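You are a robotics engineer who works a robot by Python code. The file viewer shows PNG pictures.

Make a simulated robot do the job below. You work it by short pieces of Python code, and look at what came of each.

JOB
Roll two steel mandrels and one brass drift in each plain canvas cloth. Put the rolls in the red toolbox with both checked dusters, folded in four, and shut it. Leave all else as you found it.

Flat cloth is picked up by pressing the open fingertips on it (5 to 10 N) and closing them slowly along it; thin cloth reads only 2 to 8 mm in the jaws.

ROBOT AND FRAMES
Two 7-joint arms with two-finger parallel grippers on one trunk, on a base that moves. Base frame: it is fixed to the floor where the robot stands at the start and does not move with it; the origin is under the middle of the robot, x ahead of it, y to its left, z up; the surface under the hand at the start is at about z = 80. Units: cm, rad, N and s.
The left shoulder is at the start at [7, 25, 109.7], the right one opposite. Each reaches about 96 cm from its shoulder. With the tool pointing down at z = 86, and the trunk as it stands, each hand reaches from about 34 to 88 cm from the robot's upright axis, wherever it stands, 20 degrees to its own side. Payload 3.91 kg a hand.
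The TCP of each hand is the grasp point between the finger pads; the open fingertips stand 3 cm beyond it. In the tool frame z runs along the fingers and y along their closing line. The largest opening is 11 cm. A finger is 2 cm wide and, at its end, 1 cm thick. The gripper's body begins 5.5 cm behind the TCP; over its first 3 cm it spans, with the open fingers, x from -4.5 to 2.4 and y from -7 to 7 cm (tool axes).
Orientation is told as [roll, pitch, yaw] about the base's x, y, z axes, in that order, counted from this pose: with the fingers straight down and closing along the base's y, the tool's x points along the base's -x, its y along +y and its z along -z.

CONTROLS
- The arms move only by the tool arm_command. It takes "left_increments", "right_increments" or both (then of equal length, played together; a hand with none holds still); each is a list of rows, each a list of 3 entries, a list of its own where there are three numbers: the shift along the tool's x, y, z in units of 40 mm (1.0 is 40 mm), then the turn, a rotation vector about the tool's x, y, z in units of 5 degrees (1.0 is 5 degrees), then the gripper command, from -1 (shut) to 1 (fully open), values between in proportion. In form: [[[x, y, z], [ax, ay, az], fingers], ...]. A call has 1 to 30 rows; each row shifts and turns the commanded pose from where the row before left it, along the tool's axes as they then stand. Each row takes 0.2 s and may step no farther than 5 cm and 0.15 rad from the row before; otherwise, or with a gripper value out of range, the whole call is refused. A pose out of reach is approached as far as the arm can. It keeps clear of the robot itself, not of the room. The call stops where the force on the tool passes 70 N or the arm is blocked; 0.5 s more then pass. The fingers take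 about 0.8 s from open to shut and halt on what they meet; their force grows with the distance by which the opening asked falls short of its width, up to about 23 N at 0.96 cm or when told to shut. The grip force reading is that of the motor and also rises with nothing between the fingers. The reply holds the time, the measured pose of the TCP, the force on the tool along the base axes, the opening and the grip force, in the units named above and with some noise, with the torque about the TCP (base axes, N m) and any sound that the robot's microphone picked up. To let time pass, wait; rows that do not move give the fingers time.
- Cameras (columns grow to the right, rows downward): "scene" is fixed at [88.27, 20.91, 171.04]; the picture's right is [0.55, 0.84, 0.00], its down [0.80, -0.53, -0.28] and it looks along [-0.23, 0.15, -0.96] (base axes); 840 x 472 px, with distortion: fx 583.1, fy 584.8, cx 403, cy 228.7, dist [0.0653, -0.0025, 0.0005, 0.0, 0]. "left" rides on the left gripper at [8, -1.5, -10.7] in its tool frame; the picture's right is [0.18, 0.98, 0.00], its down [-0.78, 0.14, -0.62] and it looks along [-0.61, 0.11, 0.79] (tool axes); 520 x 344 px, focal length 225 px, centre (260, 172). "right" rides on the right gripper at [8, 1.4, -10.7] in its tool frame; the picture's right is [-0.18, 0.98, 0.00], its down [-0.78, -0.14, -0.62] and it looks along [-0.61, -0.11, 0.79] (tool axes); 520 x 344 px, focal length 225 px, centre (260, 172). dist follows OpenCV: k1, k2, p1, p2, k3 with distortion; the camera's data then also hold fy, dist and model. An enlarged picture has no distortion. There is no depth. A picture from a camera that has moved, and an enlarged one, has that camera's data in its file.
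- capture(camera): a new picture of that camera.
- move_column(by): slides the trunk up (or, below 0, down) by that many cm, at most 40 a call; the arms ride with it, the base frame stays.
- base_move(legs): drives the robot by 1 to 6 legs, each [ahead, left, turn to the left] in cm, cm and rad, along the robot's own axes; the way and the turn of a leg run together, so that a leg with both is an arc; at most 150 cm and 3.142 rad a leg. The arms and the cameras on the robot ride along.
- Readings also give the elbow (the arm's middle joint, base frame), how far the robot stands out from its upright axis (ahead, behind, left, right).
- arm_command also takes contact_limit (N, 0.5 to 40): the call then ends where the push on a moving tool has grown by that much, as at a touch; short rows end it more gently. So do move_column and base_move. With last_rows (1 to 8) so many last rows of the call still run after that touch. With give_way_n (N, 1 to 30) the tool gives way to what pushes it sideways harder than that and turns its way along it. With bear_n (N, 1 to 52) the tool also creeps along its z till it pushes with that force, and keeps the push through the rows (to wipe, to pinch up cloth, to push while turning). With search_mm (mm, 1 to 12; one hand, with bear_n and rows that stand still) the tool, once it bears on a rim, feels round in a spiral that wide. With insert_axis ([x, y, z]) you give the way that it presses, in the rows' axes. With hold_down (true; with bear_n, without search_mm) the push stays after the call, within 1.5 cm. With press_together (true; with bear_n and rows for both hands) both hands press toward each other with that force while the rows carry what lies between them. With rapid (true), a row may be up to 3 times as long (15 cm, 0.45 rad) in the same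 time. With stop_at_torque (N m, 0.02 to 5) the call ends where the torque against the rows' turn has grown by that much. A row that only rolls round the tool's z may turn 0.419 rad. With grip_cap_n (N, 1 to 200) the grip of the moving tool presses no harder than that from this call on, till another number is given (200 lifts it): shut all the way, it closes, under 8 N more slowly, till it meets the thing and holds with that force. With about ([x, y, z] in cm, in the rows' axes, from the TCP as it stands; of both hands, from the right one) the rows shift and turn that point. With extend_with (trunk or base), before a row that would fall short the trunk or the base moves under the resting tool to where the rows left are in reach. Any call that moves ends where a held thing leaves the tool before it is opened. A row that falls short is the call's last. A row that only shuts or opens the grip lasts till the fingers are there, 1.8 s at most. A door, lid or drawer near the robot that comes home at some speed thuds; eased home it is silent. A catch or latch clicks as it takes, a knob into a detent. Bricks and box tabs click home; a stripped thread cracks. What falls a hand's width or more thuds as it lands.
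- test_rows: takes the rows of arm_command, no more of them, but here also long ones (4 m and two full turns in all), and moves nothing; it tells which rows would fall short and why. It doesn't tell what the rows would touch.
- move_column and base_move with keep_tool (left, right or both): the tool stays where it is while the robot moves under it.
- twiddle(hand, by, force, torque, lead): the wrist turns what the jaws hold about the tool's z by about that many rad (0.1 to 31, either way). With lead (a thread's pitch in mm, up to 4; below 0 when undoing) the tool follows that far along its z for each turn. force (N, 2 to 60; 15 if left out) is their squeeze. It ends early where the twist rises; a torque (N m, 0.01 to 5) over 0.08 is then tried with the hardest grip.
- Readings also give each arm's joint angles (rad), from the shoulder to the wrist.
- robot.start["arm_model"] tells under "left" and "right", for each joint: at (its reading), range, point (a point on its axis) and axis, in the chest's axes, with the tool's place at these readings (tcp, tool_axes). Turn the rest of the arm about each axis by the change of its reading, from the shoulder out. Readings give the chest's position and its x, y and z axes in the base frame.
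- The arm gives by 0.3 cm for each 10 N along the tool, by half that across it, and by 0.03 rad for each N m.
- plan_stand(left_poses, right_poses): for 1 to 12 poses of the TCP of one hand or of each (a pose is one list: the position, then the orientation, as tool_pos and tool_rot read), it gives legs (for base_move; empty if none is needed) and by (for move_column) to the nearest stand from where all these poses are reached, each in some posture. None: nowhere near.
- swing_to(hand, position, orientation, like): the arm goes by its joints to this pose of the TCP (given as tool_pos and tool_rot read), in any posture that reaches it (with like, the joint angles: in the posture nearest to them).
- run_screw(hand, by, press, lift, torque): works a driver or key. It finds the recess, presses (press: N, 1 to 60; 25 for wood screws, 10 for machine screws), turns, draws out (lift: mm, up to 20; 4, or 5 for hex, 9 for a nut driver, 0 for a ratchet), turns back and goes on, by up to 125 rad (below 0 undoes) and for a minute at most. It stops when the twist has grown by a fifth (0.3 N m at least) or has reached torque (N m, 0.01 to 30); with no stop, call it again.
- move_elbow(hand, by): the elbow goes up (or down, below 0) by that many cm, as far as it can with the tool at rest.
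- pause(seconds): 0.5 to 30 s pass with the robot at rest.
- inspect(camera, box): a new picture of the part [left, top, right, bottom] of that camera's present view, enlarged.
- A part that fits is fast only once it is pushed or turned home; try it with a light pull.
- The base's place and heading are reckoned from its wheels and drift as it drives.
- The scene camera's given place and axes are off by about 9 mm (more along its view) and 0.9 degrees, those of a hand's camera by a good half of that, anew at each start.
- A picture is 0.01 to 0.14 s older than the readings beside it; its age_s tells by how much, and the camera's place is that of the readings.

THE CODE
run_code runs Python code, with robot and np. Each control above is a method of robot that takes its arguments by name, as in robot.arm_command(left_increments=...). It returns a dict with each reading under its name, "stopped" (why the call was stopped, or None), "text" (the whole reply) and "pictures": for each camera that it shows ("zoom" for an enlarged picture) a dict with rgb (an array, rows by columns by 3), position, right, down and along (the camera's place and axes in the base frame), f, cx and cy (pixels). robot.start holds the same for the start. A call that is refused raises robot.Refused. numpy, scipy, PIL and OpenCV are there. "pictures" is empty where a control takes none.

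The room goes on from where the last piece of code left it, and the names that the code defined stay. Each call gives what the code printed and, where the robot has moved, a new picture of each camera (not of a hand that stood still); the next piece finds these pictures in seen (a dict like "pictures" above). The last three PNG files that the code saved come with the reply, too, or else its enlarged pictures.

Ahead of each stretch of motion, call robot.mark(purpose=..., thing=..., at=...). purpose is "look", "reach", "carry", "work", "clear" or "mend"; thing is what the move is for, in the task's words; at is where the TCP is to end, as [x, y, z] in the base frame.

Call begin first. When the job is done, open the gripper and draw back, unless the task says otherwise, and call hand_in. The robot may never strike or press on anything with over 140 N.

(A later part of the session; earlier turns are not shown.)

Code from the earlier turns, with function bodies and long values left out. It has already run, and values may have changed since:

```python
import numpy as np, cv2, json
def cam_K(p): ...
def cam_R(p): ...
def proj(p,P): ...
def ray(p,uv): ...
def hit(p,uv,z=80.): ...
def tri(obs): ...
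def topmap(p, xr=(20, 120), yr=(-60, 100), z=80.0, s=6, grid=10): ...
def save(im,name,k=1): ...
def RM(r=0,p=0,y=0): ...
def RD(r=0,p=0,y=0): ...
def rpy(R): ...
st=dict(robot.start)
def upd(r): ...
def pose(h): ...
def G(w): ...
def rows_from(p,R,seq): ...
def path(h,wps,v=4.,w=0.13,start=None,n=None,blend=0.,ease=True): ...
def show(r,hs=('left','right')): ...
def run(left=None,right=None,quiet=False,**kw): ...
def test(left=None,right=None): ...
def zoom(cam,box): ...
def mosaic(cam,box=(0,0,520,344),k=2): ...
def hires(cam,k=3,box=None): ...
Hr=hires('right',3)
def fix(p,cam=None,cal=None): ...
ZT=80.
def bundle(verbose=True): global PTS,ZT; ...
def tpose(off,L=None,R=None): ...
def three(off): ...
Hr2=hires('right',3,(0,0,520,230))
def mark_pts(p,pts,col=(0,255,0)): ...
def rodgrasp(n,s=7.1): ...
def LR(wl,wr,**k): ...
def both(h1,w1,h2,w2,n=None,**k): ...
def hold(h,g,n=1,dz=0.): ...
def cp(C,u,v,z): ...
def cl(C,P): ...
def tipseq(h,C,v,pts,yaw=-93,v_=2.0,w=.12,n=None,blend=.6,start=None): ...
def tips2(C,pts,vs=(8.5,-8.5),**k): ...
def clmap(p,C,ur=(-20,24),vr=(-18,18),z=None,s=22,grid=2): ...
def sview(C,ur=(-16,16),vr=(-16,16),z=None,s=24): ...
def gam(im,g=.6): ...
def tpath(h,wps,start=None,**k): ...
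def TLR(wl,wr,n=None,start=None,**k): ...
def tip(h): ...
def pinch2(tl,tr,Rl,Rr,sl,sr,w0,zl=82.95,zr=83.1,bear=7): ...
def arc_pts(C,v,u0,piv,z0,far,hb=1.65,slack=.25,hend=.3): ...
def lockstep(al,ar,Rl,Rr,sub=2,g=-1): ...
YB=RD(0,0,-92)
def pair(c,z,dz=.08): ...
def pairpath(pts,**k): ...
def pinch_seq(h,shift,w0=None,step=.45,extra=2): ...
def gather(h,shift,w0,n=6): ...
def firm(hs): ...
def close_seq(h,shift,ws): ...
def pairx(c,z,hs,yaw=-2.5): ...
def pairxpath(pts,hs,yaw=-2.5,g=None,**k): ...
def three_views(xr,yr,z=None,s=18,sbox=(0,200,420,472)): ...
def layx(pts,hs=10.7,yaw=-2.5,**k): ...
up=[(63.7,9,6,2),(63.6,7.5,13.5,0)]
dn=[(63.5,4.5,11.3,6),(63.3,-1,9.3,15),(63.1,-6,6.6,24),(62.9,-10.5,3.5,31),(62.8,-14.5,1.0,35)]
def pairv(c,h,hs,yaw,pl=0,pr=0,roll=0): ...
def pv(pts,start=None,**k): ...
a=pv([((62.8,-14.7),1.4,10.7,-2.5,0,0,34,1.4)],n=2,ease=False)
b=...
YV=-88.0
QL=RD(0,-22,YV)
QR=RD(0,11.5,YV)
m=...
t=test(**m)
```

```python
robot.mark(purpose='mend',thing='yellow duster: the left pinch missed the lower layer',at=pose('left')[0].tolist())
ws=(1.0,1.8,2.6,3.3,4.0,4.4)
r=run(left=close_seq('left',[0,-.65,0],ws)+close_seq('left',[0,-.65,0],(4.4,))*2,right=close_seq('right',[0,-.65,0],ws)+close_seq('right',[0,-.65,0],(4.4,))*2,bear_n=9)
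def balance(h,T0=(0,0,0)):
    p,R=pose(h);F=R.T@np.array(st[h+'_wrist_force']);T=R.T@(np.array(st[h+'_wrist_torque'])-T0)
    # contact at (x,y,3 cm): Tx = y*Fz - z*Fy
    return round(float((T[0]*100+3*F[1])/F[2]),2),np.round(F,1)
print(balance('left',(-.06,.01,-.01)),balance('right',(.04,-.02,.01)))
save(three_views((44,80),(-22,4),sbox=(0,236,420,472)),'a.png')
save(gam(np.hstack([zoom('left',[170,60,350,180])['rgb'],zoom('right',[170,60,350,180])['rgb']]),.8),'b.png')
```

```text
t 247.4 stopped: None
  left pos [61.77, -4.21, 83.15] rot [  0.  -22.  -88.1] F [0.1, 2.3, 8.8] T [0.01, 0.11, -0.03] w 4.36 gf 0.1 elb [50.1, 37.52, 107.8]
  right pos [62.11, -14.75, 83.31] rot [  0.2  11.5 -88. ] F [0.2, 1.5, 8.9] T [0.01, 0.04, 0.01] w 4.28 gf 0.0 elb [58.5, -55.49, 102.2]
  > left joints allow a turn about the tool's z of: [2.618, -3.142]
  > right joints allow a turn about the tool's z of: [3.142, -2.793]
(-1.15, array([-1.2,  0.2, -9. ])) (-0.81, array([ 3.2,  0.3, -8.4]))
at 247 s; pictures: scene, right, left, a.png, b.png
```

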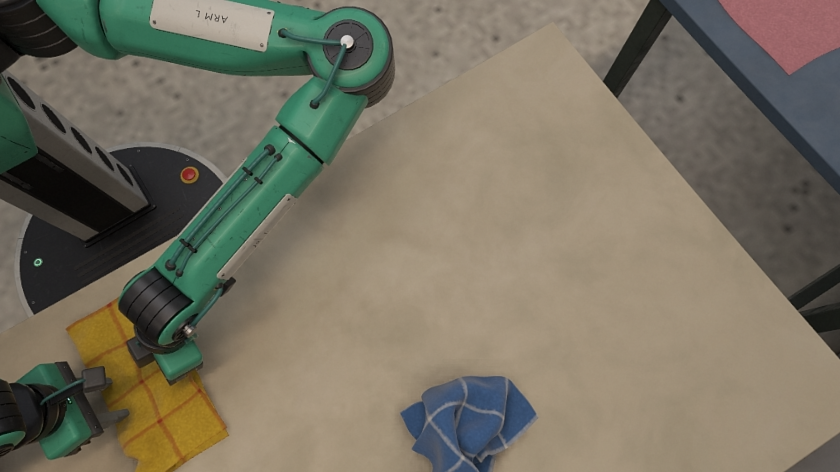

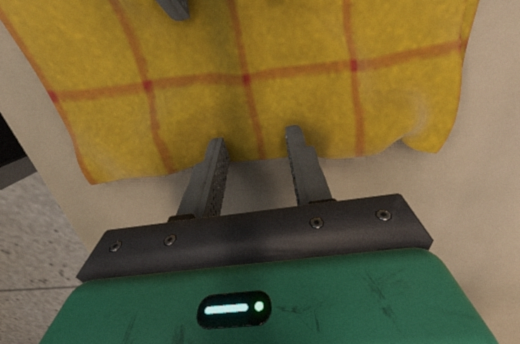

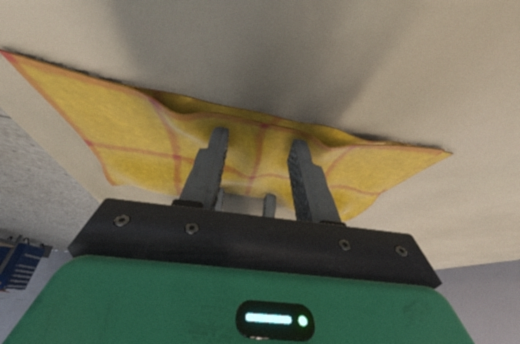

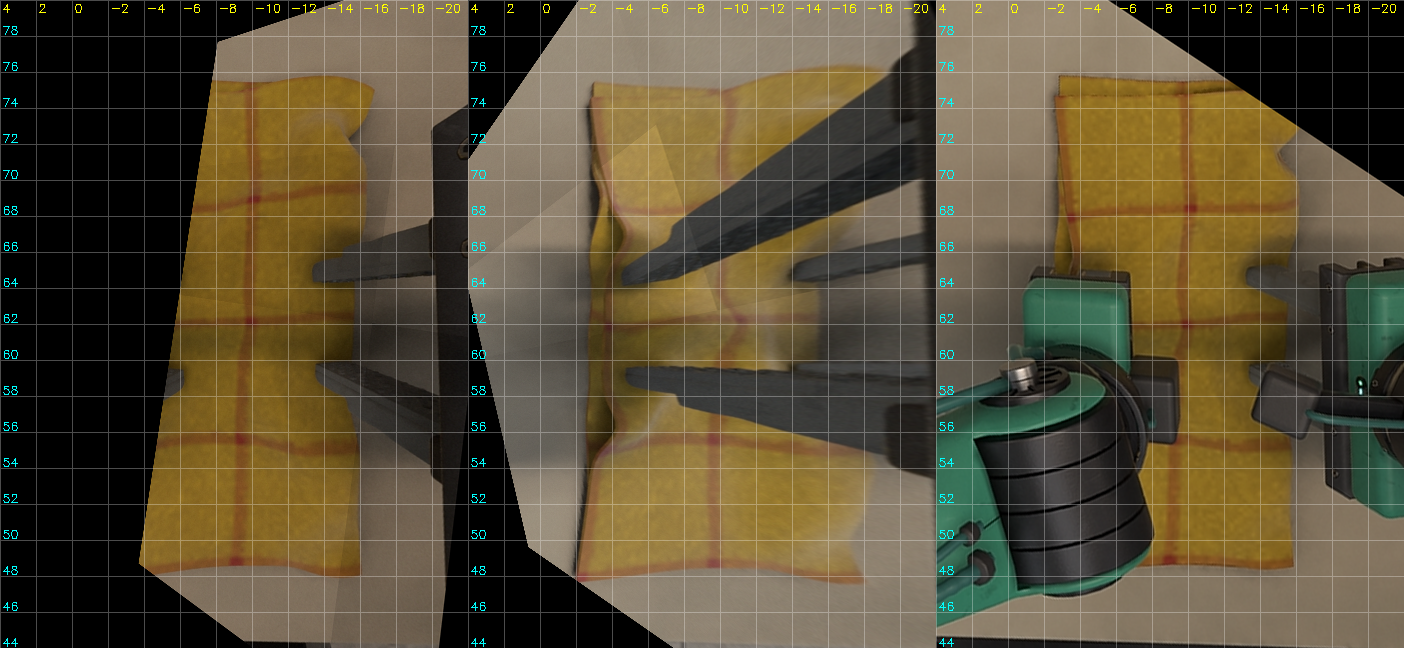

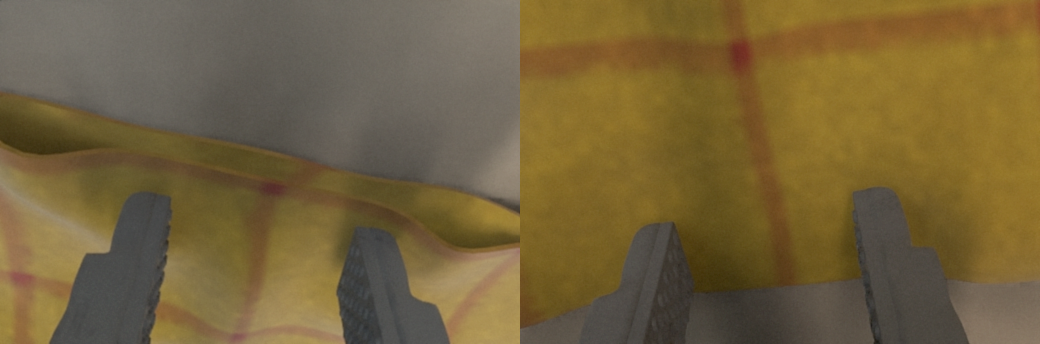

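```python
z=fix(zoom('left',[190,85,340,185]),'left')
save(topmap(z,(56,68),(-7,0),z=ZT+.3,s=60,grid=1),'a.png')
print(tip('left'),tip('right'))
tp,tR=pose('left')
print([np.round(tp+tR@np.array(c),2) for c in ((1,-2.18,3),(1,2.18,3))])
```

```text
[61.80685307 -5.33329208 80.36847941] [ 62.09825993 -14.15404237  80.3698135 ]
[array([59.6 , -4.48, 79.99]), array([63.96, -4.34, 79.99])]
at 247 s; pictures: a.png
```

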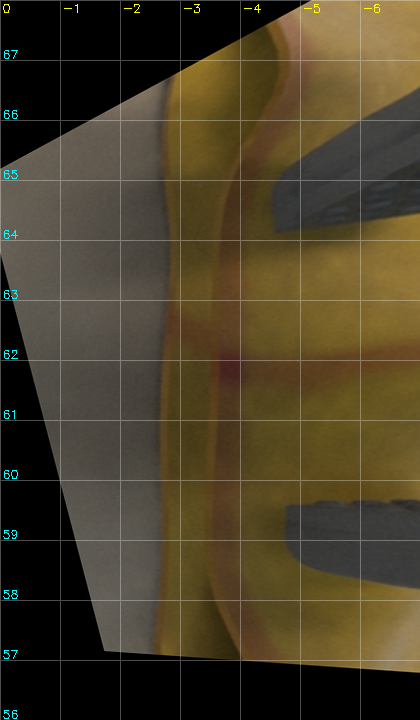

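```python
pl,_=pose('left');QL=RD(.3,-22,-91.8)
r=run(left=[(pl+[0,.3,.8],QL,G(4.4)),(pl+[0,1.3,1.0],QL,G(4.4)),(pl+[0,1.66,.6],QL,G(4.4)),(pl+[0,1.66,.15],QL,G(4.4))],quiet=True)
print(tip('left'))
ws=(3.7,3.0,2.3,1.5,0,0,0)
r=run(left=hold('left',G(4.4),2)+close_seq('left',[0,-.75,0],ws),right=hold('right',G(4.4),2)+close_seq('right',[0,-.75,0],ws),bear_n=8)
save(three_views((44,80),(-22,4),sbox=(0,236,420,472)),'a.png')
save(gam(np.hstack([zoom('left',[170,60,350,180])['rgb'],zoom('right',[170,60,350,180])['rgb']]),.8),'b.png')
```

```text
[61.75427915 -3.6924955  80.39401863]
t 250.6 stopped: None
  left pos [61.72, -3.29, 83.17] rot [  0.5 -22.2 -92. ] F [-0.1, 1.0, 8.3] T [-0.01, 0.01, -0.01] w 0.68 gf 2.7 elb [49.4, 38.21, 107.61]
  right pos [62.17, -15.47, 83.3] rot [  0.   11.8 -87.9] F [0.8, 2.6, 7.8] T [0.05, -0.06, 0.02] w 0.79 gf 4.2 elb [58.2, -56.3, 102.19]
  > left joints allow a turn about the tool's z of: [2.618, -3.316]
  > right joints allow a turn about the tool's z of: [3.142, -2.793]
at 251 s; pictures: scene, right, left, a.png, b.png
```

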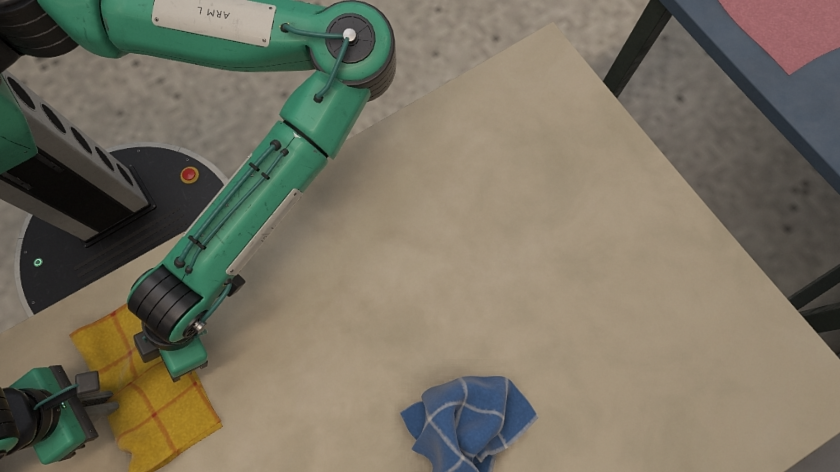

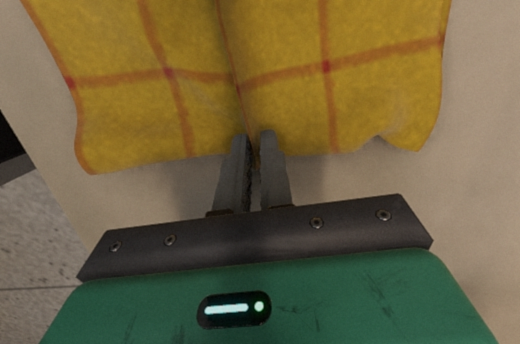

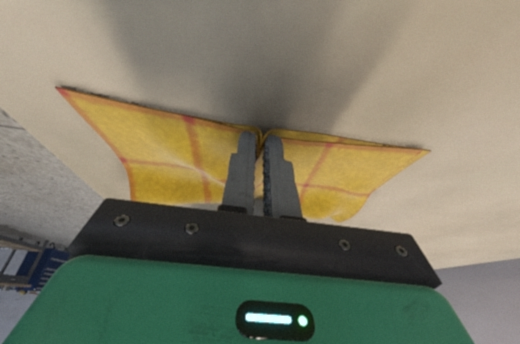

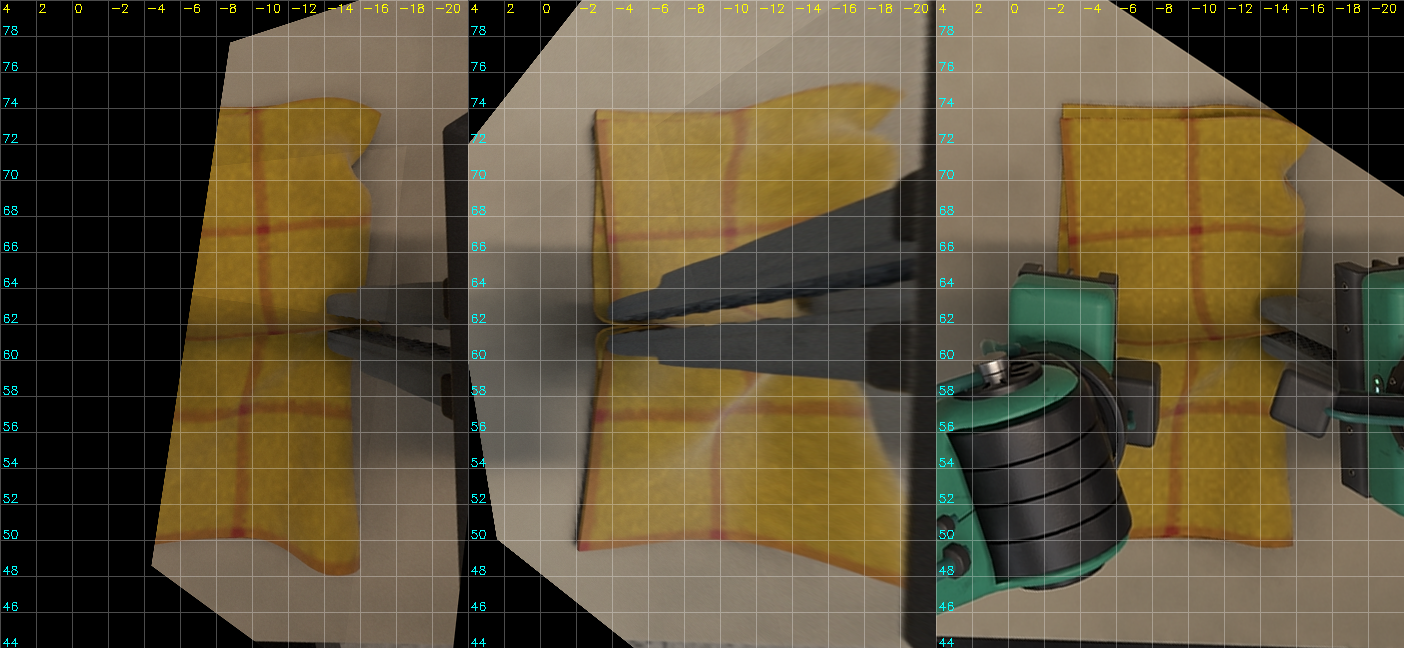

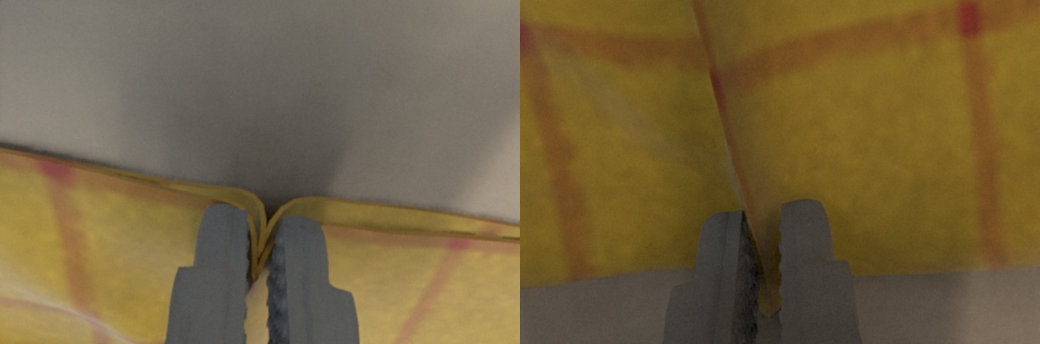

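```python
def ease_firm(h,n=5,dz=.13):
    p,R=pose(h);return [(p+[0,0,dz*(i+1)],R,G(.33) if i==0 else -1) for i in range(n)]
r=run(left=ease_firm('left'),right=ease_firm('right'))
save(gam(np.hstack([zoom('left',[200,90,320,170])['rgb'],zoom('right',[200,90,320,170])['rgb']]),.8),'b.png')
```

```text
t 251.7 stopped: None
  left pos [61.75, -3.34, 83.52] rot [  0.  -22.1 -91.3] F [0.2, -2.0, 0.9] T [-0.08, -0.01, 0.0] w 0.41 gf 14.5 elb [49.4, 38.2, 107.71]
  right pos [62.16, -15.54, 83.52] rot [  0.1  11.4 -87.8] F [-0.3, 2.0, 0.2] T [0.07, 0.01, 0.03] w 0.22 gf 23.0 elb [58.29, -56.19, 102.39]
  > left joints allow a turn about the tool's z of: [2.618, -3.316]
  > right joints allow a turn about the tool's z of: [3.142, -2.793]
at 252 s; pictures: scene, right, left, b.png
```

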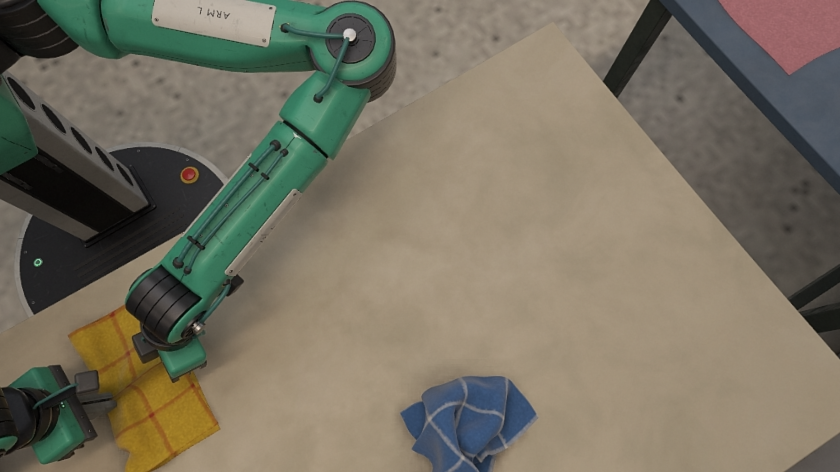

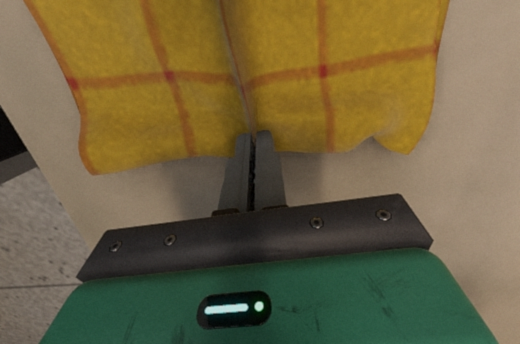

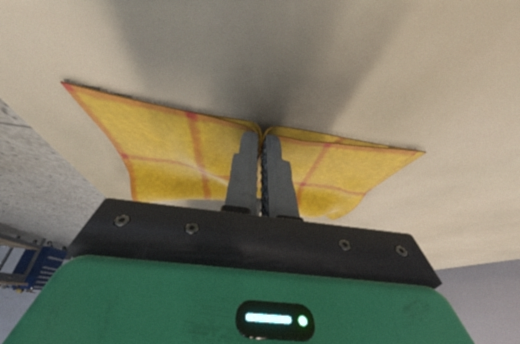

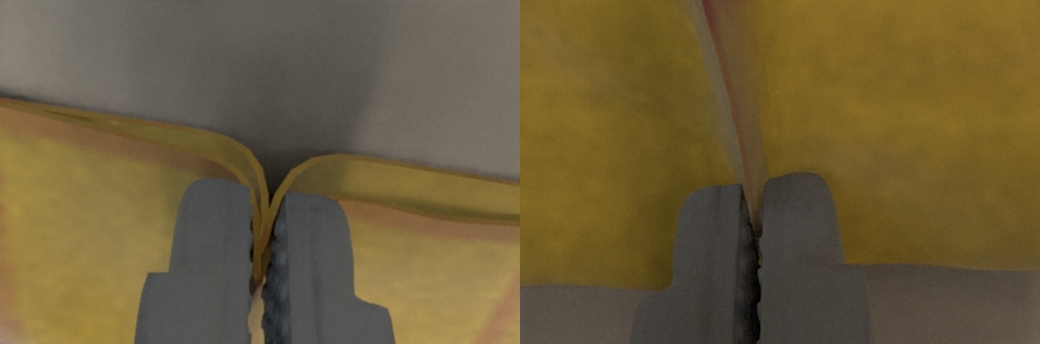

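```python
tl_,tr_=tip('left'),tip('right');print(tl_,tr_,np.linalg.norm(tl_-tr_))
HS=(np.linalg.norm((tl_-tr_)[:2])-.35)/2;c0=(tl_+tr_)/2
m=pv([((c0[0],c0[1]),6,HS,-90,22,11.5,0,None),((62.5,c0[1]),14,HS,-91,22,11.5,0,None),((64,-14),23.5,HS,-92,22,11.5,0,None)],v=2.2,blend=1)
t=test(**m)
if 'every row' in t['text']:
    robot.mark(purpose='carry',thing='yellow duster, folded in four, to the red toolbox',at=[60,-63,85])
    r=run(**m)
    save(gam(np.hstack([zoom('left',[130,0,390,172])['rgb'],zoom('right',[130,0,390,172])['rgb']]),.8),'a.png',1.3)
```

```text
[61.72492396 -4.46917884 80.74073277] [ 62.14358532 -14.94713053  80.57921161] 10.487556345064684
TEST 12 rows: every row is in reach
t 255.4 stopped: None
  left pos [64.05, -8.02, 106.18] rot [  0.3 -21.6 -92.2] F [0.0, -0.6, -0.4] T [-0.04, -0.01, 0.01] w 0.41 gf 14.2 elb [52.21, 33.7, 118.49]
  right pos [63.86, -19.72, 106.66] rot [ -0.1  11.5 -92. ] F [0.1, 0.6, -0.3] T [0.0, 0.01, 0.03] w 0.22 gf 22.6 elb [57.7, -58.41, 114.29]
  > left joints allow a turn about the tool's z of: [2.793, -4.014]
  > right joints allow a turn about the tool's z of: [3.142, -2.967]
at 256 s; pictures: scene, right, left, a.png
```

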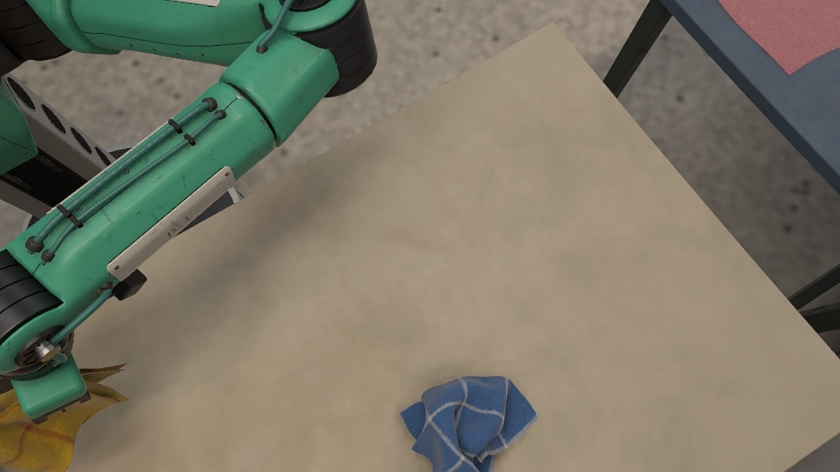

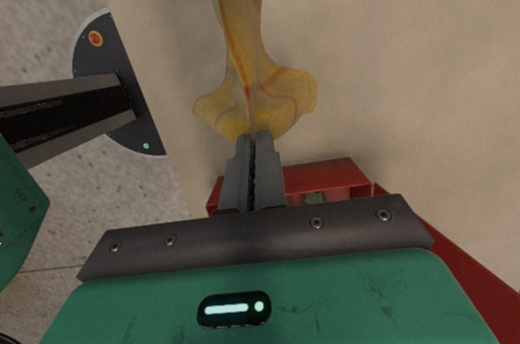

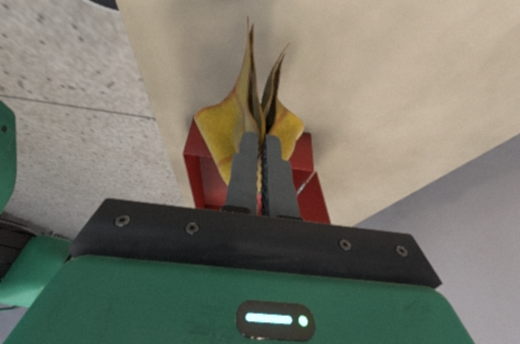

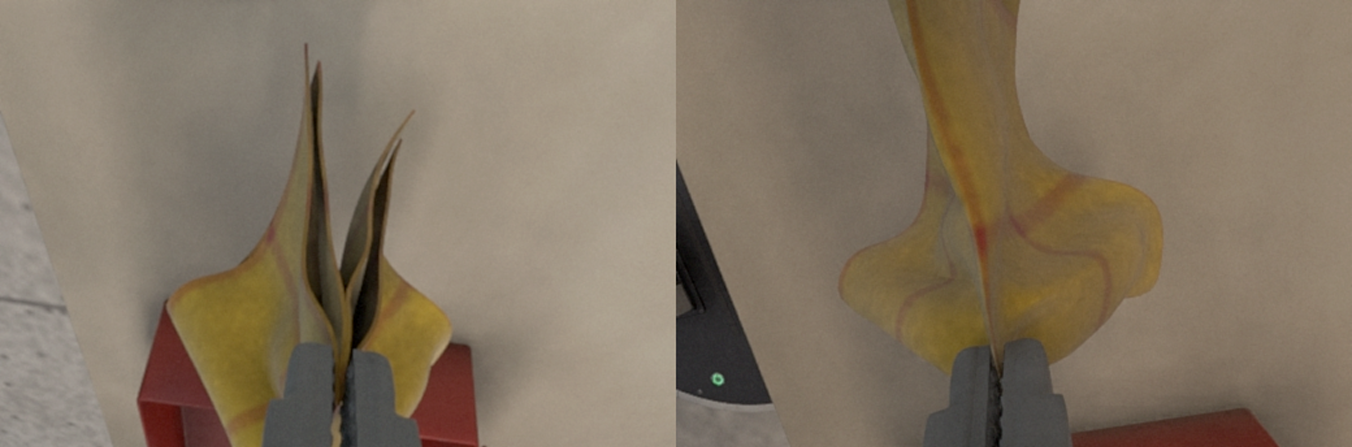

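```python
YC=-69.2
def ptcp(c,h,roll=0,yaw=-92):
    a,b=pairv(c,h,HS,yaw,22,11.5,roll);return (a[0]-3*a[1][:,2],a[1]),(b[0]-3*b[1][:,2],b[1])
plan=[((50,-60),23.5,0),((43.5,YC+.8),22.5,-8),((44,YC+.8),17,-10),((51,YC+.6),13,-8),((56,YC+.4),9,-4),((60,YC+.3),5,0),((64,YC+.1),3,0),((68.3,YC),1.2,0)]
for oy in (-16,-20,-24):
    print(oy,tpose((0,oy,0),L=[ptcp(*p)[0] for p in plan],R=[ptcp(*p)[1] for p in plan])[:300])
```

```text
-16 every row is in reach
-20 every row is in reach
-24 every row is in reach
at 256 s; pictures: scene
```

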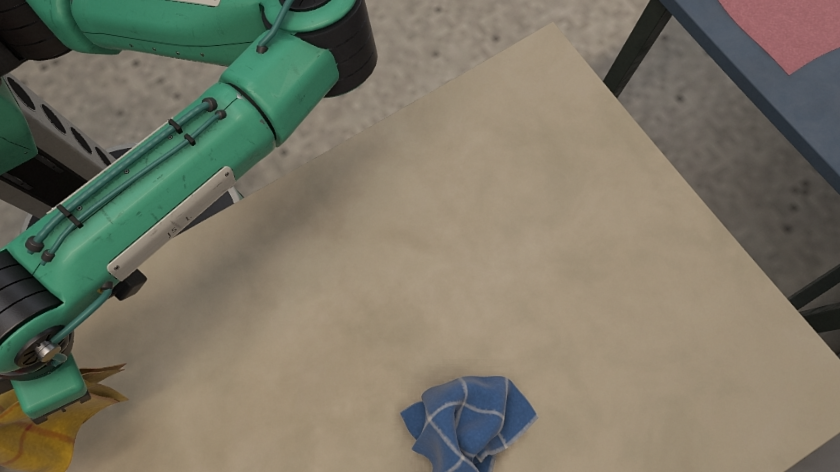

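```python
r=upd(robot.base_move(legs=[[0,-18,0]]));show(r);print(st['robot x, y, heading'])
def planpath(pl,**k): return pv([(c,h,HS,-92,22,11.5,ro,None) for c,h,ro in pl],**k)
m=planpath([((50,-58),23.5,-3),((43.5,YC+.8),22,-8),((43.8,YC+.8),17.5,-10)],v=3,blend=1)
t=test(**m)
if 'every row' in t['text']: r=run(**m)
```

```text
t 257.4 stopped: None
  left pos [64.02, -26.29, 106.19] rot [  0.3 -21.6 -92.3] F [0.2, -0.9, -0.1] T [-0.02, 0.02, 0.0] w 0.41 gf 15.0 elb [52.19, 15.5, 118.49]
  right pos [63.8, -38.06, 106.67] rot [ -0.1  11.6 -92.1] F [0.1, 0.4, -0.2] T [0.04, 0.01, 0.04] w 0.22 gf 23.5 elb [57.6, -76.72, 114.3]
[14.9, -34.12, -0.004]
TEST 17 rows: every row is in reach
t 262.0 stopped: None
  left pos [44.6, -62.24, 100.21] rot [ -9.6 -21.9 -92. ] F [0.0, -0.3, 0.0] T [-0.01, -0.02, 0.01] w 0.4 gf 14.1 elb [58.92, -19.89, 120.8]
  right pos [44.08, -73.82, 100.45] rot [ -9.8  11.5 -91.8] F [0.1, 0.2, 0.2] T [0.01, -0.04, 0.02] w 0.22 gf 23.3 elb [17.99, -99.02, 110.9]
  > left joints allow a turn about the tool's z of: [3.316, -2.967]
  > right joints allow a turn about the tool's z of: [3.84, -2.094]
at 262 s; pictures: scene, right, left
```

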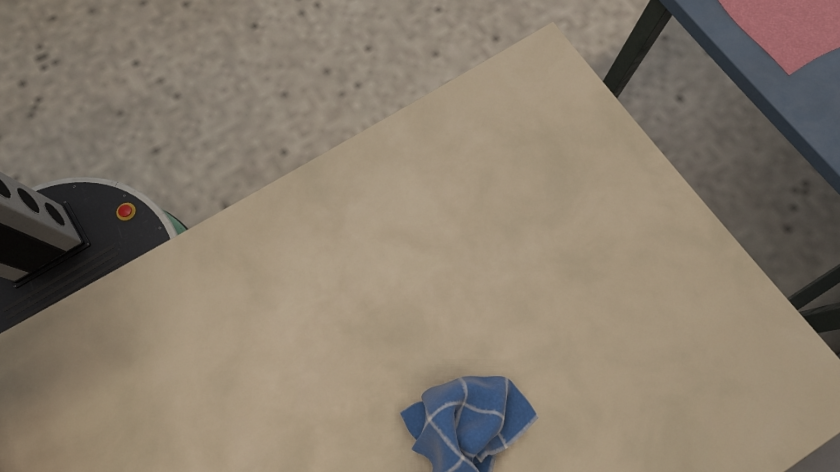

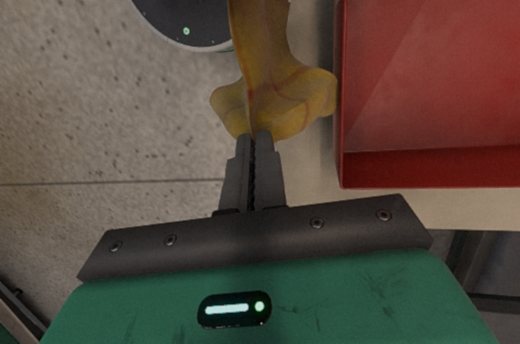

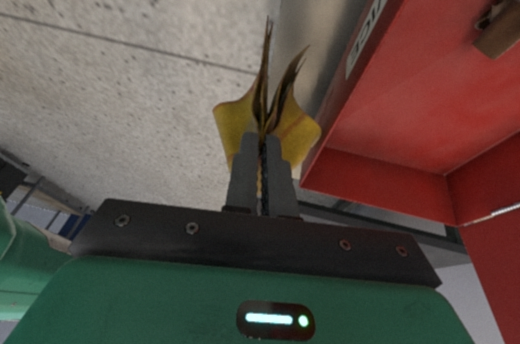

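```python
L=fix(seen['left'],'left');R_=fix(seen['right'],'right')
c1=hit(R_,[(342,187),(345,0)],90.);c2=hit(L,[(301,186),(457,226)],90.);print(np.round(c1,1),np.round(c2,1),np.round(hit(R_,[(345,152),(518,145)],79.9),1))
if abs(c1[0,1]+82)<1.2 and abs(c2[1,0]-75.6)<1.2:
    m=planpath([((51,YC+.6),13.2,-8),((56,YC+.4),9.2,-4),((60,YC+.3),5.5,0),((64,YC+.1),3.3,0),((67.8,YC),1.9,0)],v=1.7,blend=.6)
    t=test(**m)
    if 'every row' in t['text']:
        r=run(**m)
        save(gam(np.hstack([zoom('left',[60,0,380,212])['rgb'],zoom('right',[40,0,360,212])['rgb']]),.7),'a.png',1.3)
```

```text
[[ 50.1 -81.8  90. ]
 [ 50.6 -65.2  90. ]] [[ 50.1 -80.8  90. ]
 [ 74.3 -81.9  90. ]] [[ 51.6 -82.1  79.9]
 [ 71.9 -83.1  79.9]]
at 262 s; pictures: none, as the robot has not moved
```

```python
YC=-69.0
m=planpath([((50.6,YC+.6),13.2,-8),((55.6,YC+.4),9.2,-4),((59.6,YC+.3),5.5,0),((63.6,YC+.1),3.3,0),((67.3,YC),1.9,0)],v=1.7,blend=.6)
t=test(**m)
if 'every row' in t['text']:
    r=run(**m)
    save(gam(np.hstack([zoom('left',[60,0,380,212])['rgb'],zoom('right',[40,0,360,212])['rgb']]),.7),'a.png',1.3)
```

```text
TEST 18 rows: every row is in reach
t 267.0 stopped: None
  left pos [67.39, -62.81, 84.55] rot [ -0.3 -22.  -92. ] F [-1.0, -0.8, 1.0] T [-0.07, 0.05, 0.0] w 0.41 gf 14.2 elb [60.6, -19.9, 110.22]
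  right pos [67.09, -74.74, 84.97] rot [ -0.2  11.7 -92.1] F [-0.5, 0.6, 0.3] T [0.04, 0.03, 0.02] w 0.22 gf 22.9 elb [34.7, -97.02, 106.3]
  > left joints allow a turn about the tool's z of: [2.793, -3.491]
  > right joints allow a turn about the tool's z of: [3.84, -1.92]
at 267 s; pictures: scene, right, left, a.png
```

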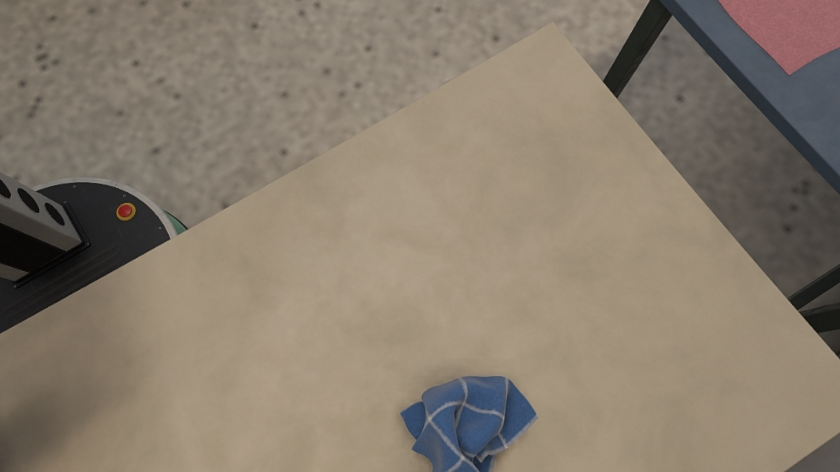

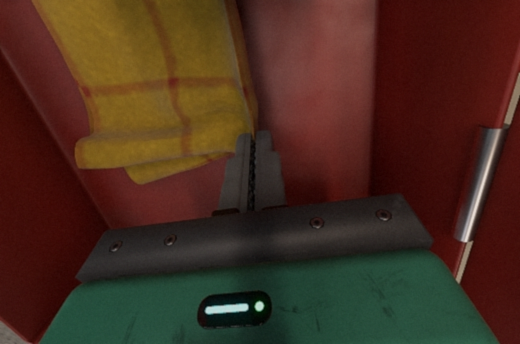

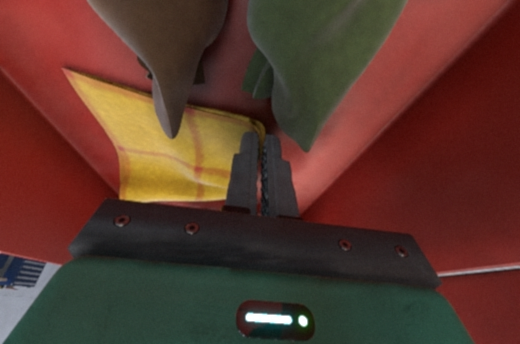

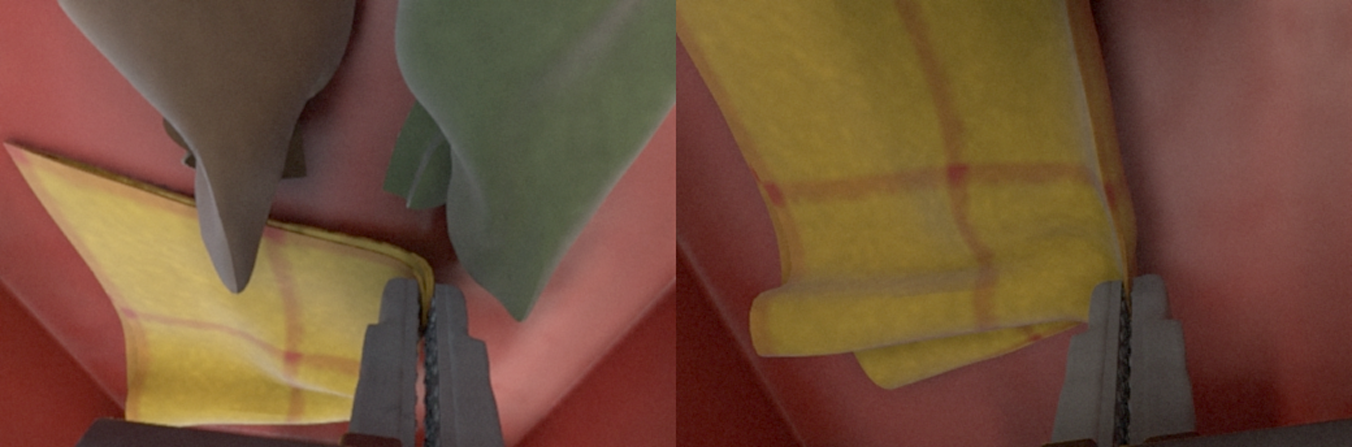

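```python
robot.mark(purpose='clear',thing='yellow duster in the toolbox',at=[66,-60,98])
a=pv([((67.9,YC),1.3,HS,-92,22,11.5,0,None)],n=1,ease=False)
b=pv([((68.1,YC),1.4,HS,-92,22,11.5,0,1.6)],n=2,ease=False,start={h:a[h][-1] for h in a})
c=pv([((68.4,YC),3,HS,-92,22,11.5,0,2.),((68.2,YC+.5),8,HS,-92,22,11.5,0,None),((64,YC+5),17,HS+1.5,-92,15,8,0,None)],v=2.5,blend=.5,start={h:b[h][-1] for h in a})
m={h:a[h]+b[h]+c[h] for h in a}
t=test(**m)
if 'every row' in t['text']:
    r=run(**m)
    YLv=fix(hires('left',3,(100,0,400,230)));YRv=fix(hires('right',3,(100,0,400,230)))
    save(gam(np.hstack([topmap(p,(48,78),(-84,-54),z=80.5,s=22,grid=2) for p in (YLv,YRv)]),.7),'a.png')
```

```text
TEST 12 rows: every row is in reach
t 269.9 stopped: None
  left pos [64.29, -56.6, 99.88] rot [ -0.2 -15.  -91.7] F [0.2, -0.1, -0.1] T [0.01, 0.03, -0.01] w 1.87 gf 0.0 elb [59.98, -14.59, 120.79]
  right pos [63.7, -71.11, 100.14] rot [  0.    8.2 -92.1] F [0.3, -0.3, 0.0] T [0.02, 0.03, 0.01] w 1.98 gf 0.0 elb [35.89, -96.7, 109.6]
  > left joints allow a turn about the tool's z of: [2.793, -3.491]
  > right joints allow a turn about the tool's z of: [3.665, -2.269]
at 270 s; pictures: scene, right, left, a.png
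```

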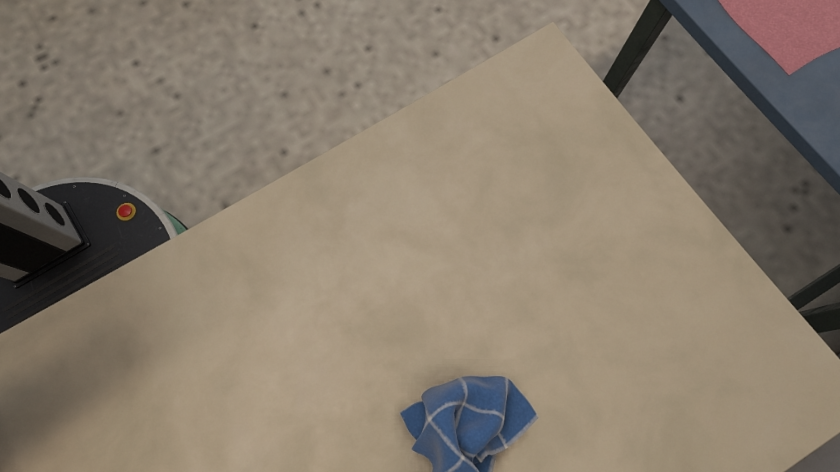

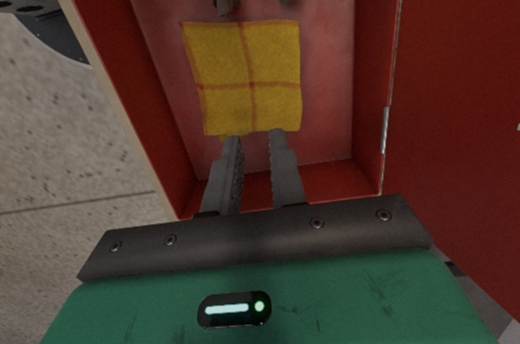

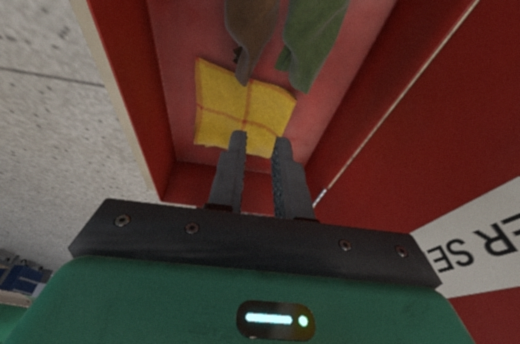

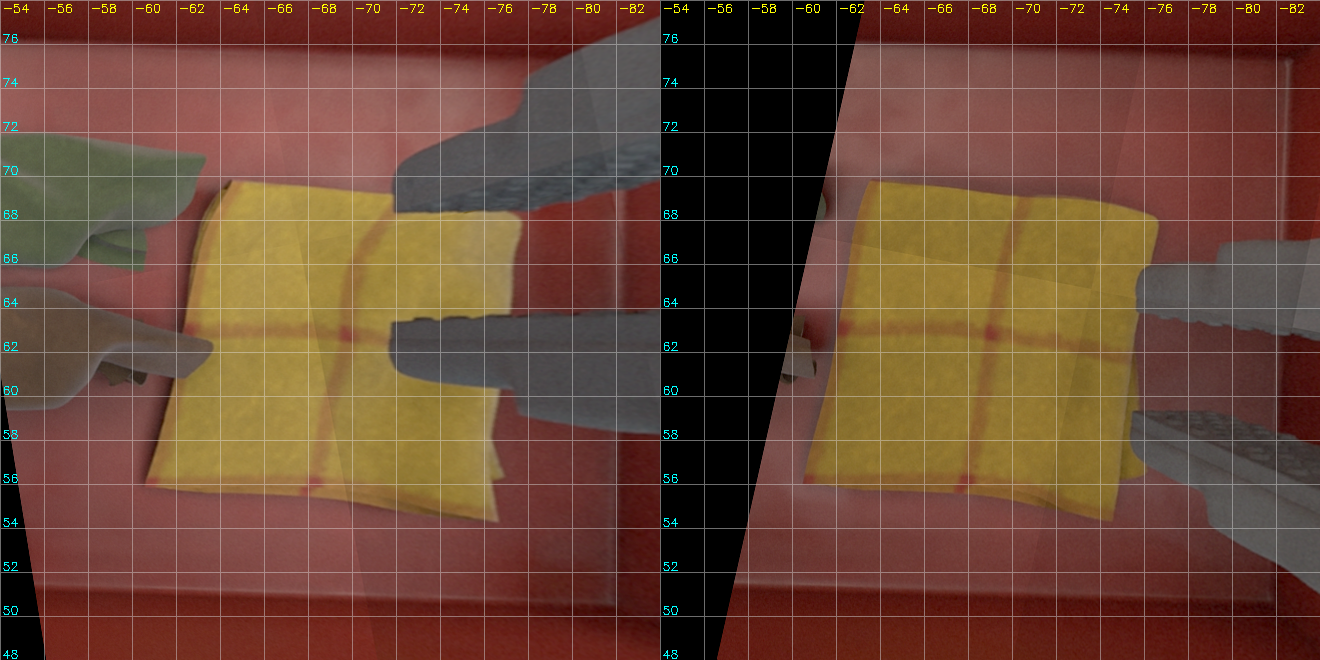

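```python
BZ=fix(zoom('scene',[385,365,555,472]),'scene')
save(gam(BZ['rgb'],.75),'a.png',1.4)
c1=cv2.resize(Hr['rgb'][160:400,1260:1560],None,fx=2.5,fy=2.5,interpolation=cv2.INTER_CUBIC)
c2=cv2.resize(Hr2['rgb'][0:300,1150:1500],None,fx=2,fy=2,interpolation=cv2.INTER_CUBIC)
save(gam(np.hstack([c1,c2]),.65),'b.png')
```

```text
at 270 s; pictures: a.png, b.png
```

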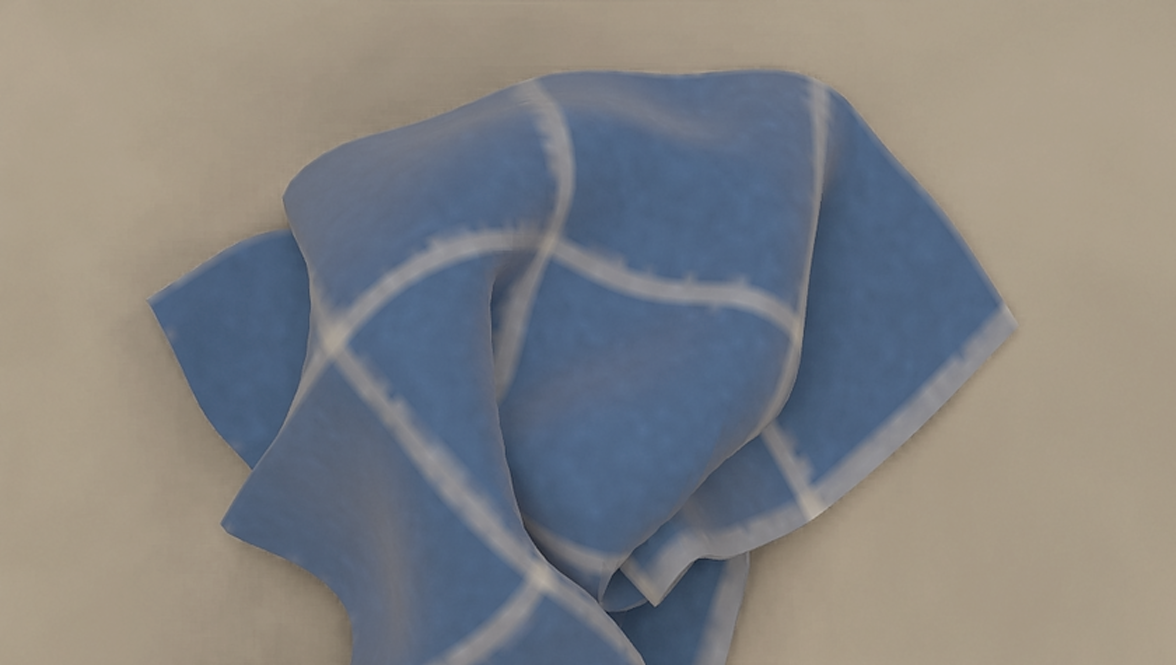

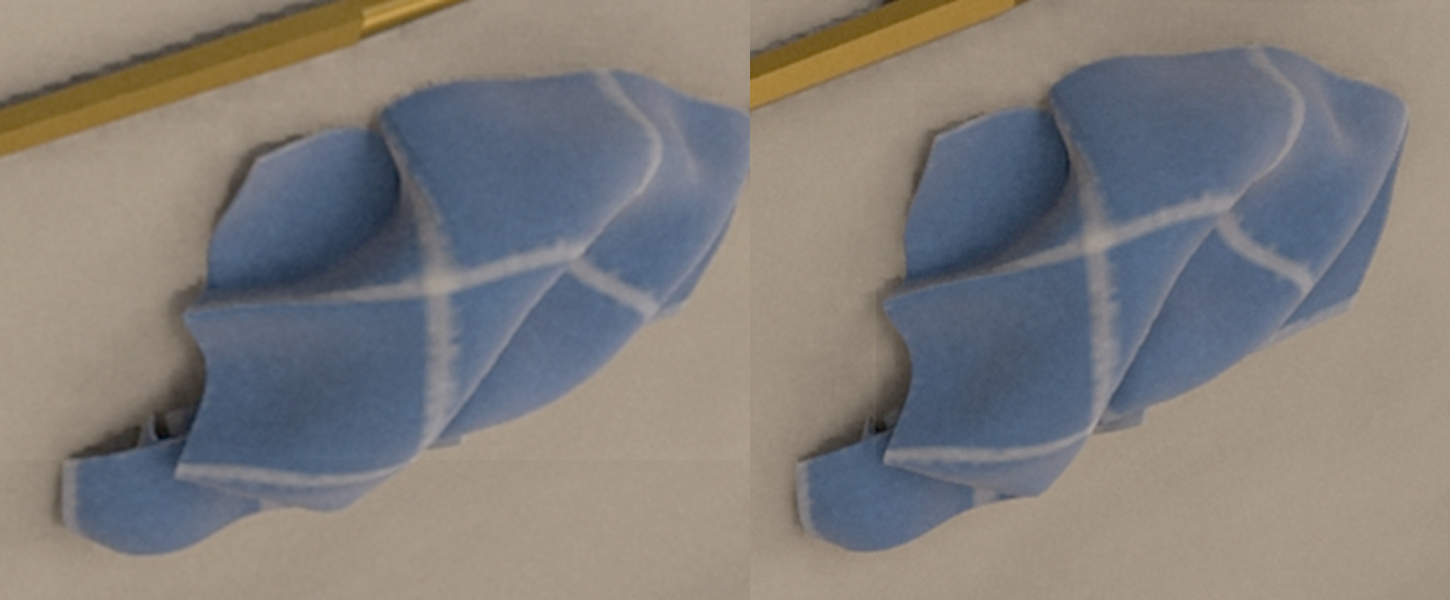

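```python
k=lambda uv,z=ZT+.2: np.round(hit(BZ,np.array(uv)/1.4,z),1)
print('K1',k([(1017,323),(930,200),(812,515)]),'K2',k([(147,301),(285,231),(250,468)]))
robot.mark(purpose='reach',thing='corner of the crumpled blue duster',at=[96,33.5,83])
r=upd(robot.base_move(legs=[[4,44,0]]));show(r);print(st['robot x, y, heading'])
QK=RD(0,0,-45);g=np.array([95.9,33.3,0])
m=LR([([85,20,97],RD(0,-4,-62),G(3.4)),(g+[-1,-1,91],QK,None),(g+[0,0,87.5],QK,None)],[([72,-14,98],RD(0,3,-92),G(3.)),([78,-2,95],YB,None)],blend=1)
t=test(**m)
if 'every row' in t['text']:
    r=run(**m)
    save(gam(topmap(fix(hires('left',2,(0,0,520,230))),(84,106),(14,42),z=ZT+.2,s=32,grid=2),.8),'a.png')
```

```text
K1 [[98.6 35.8 79.8]
 [95.3 35.7 79.8]
 [99.4 29.3 79.8]] K2 [[87.  19.3 79.8]
 [87.5 22.8 79.8]
 [91.4 19.2 79.8]]
t 272.7 stopped: None
  left pos [68.49, -12.27, 99.88] rot [ -0.2 -15.  -91.9] F [0.0, 0.2, 0.1] T [-0.02, 0.02, -0.01] w 1.87 gf 0.1 elb [64.29, 29.79, 120.79]
  right pos [67.91, -26.7, 100.07] rot [  0.    7.9 -92.3] F [-0.2, -0.5, -0.1] T [0.05, -0.03, 0.01] w 1.98 gf 0.1 elb [40.11, -52.09, 109.51]
[19.24, 10.13, -0.003]
TEST 16 rows: every row is in reach
t 277.0 stopped: None
  left pos [95.9, 33.37, 87.42] rot [ -0.1   0.1 -45. ] F [-0.1, 0.2, -0.3] T [-0.03, -0.02, 0.0] w 3.38 gf 0.0 elb [63.31, 50.41, 113.8]
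  right pos [78.0, -1.77, 94.99] rot [  0.3   0.  -92.2] F [0.1, -0.1, -0.3] T [0.0, 0.01, 0.01] w 3.06 gf 0.0 elb [60.9, -34.41, 108.51]
  > left joints allow a turn about the tool's z of: [2.618, -3.316]
  > right joints allow a turn about the tool's z of: [3.316, -2.618]
at 277 s; pictures: scene, right, left, a.png
```

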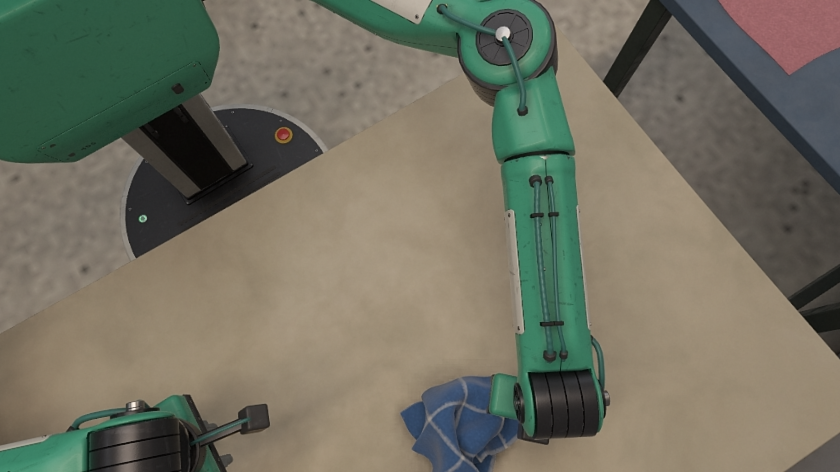

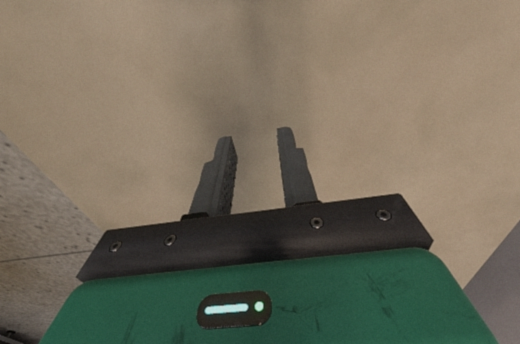

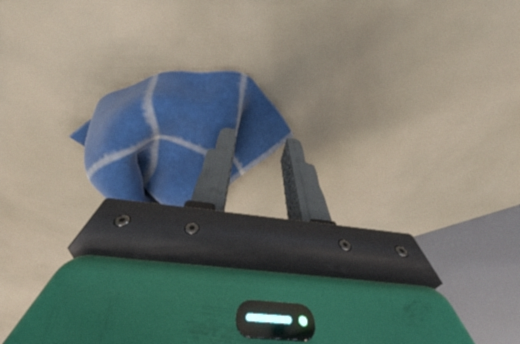

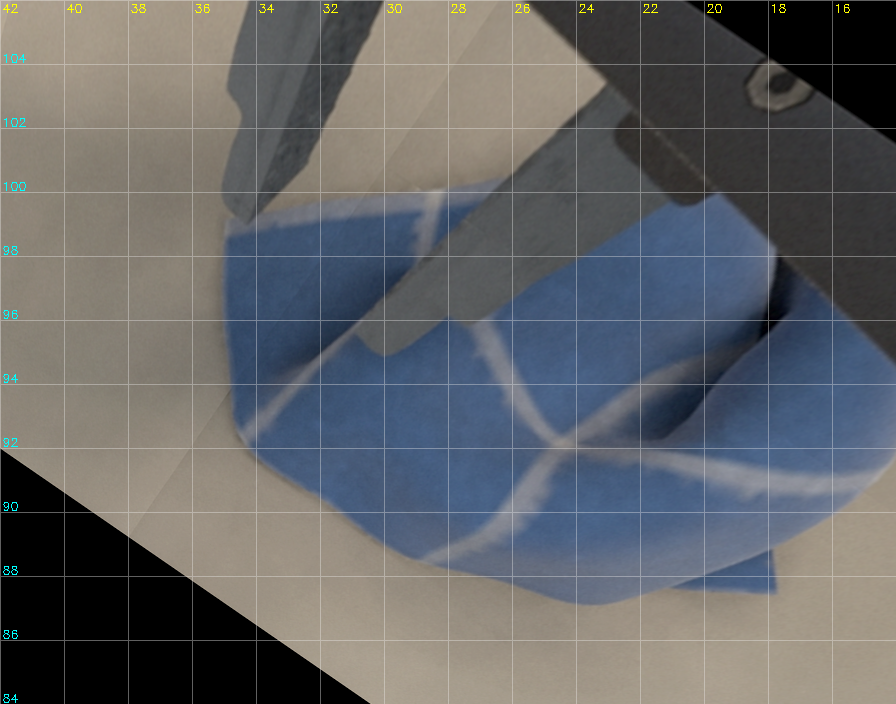

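```python
g=np.array([97.2,33.25,0]);dg=np.array([-.707,-.707,0])
r=run(left=path('left',[(g+[.3,.3,85.2],QK,G(2.8)),(g+[0,0,83.05],QK,None)],n=5,blend=.4),quiet=True)
robot.mark(purpose='work',thing='pinch a corner of the blue duster',at=(g+[0,0,83]).tolist())
r=run(left=hold('left',G(2.8),3)+close_seq('left',-.7*dg,(2.3,1.8,1.3,0,0,0)),bear_n=8)
print(balance('left',(-.03,-.02,0)))
save(gam(zoom('left',[170,60,350,180])['rgb'],.8),'b.png')
```

```text
t 280.9 stopped: None
  left pos [97.71, 33.68, 82.92] rot [ -0.2  -0.4 -44.8] F [-1.6, -1.2, 8.1] T [-0.02, 0.05, -0.01] w 0.18 gf 23.1 elb [64.19, 48.51, 110.3]
  > left joints allow a turn about the tool's z of: [2.618, -3.316]
(0.22, array([ 0.2, -2. , -8.1]))
at 281 s; pictures: scene, left, b.png
```

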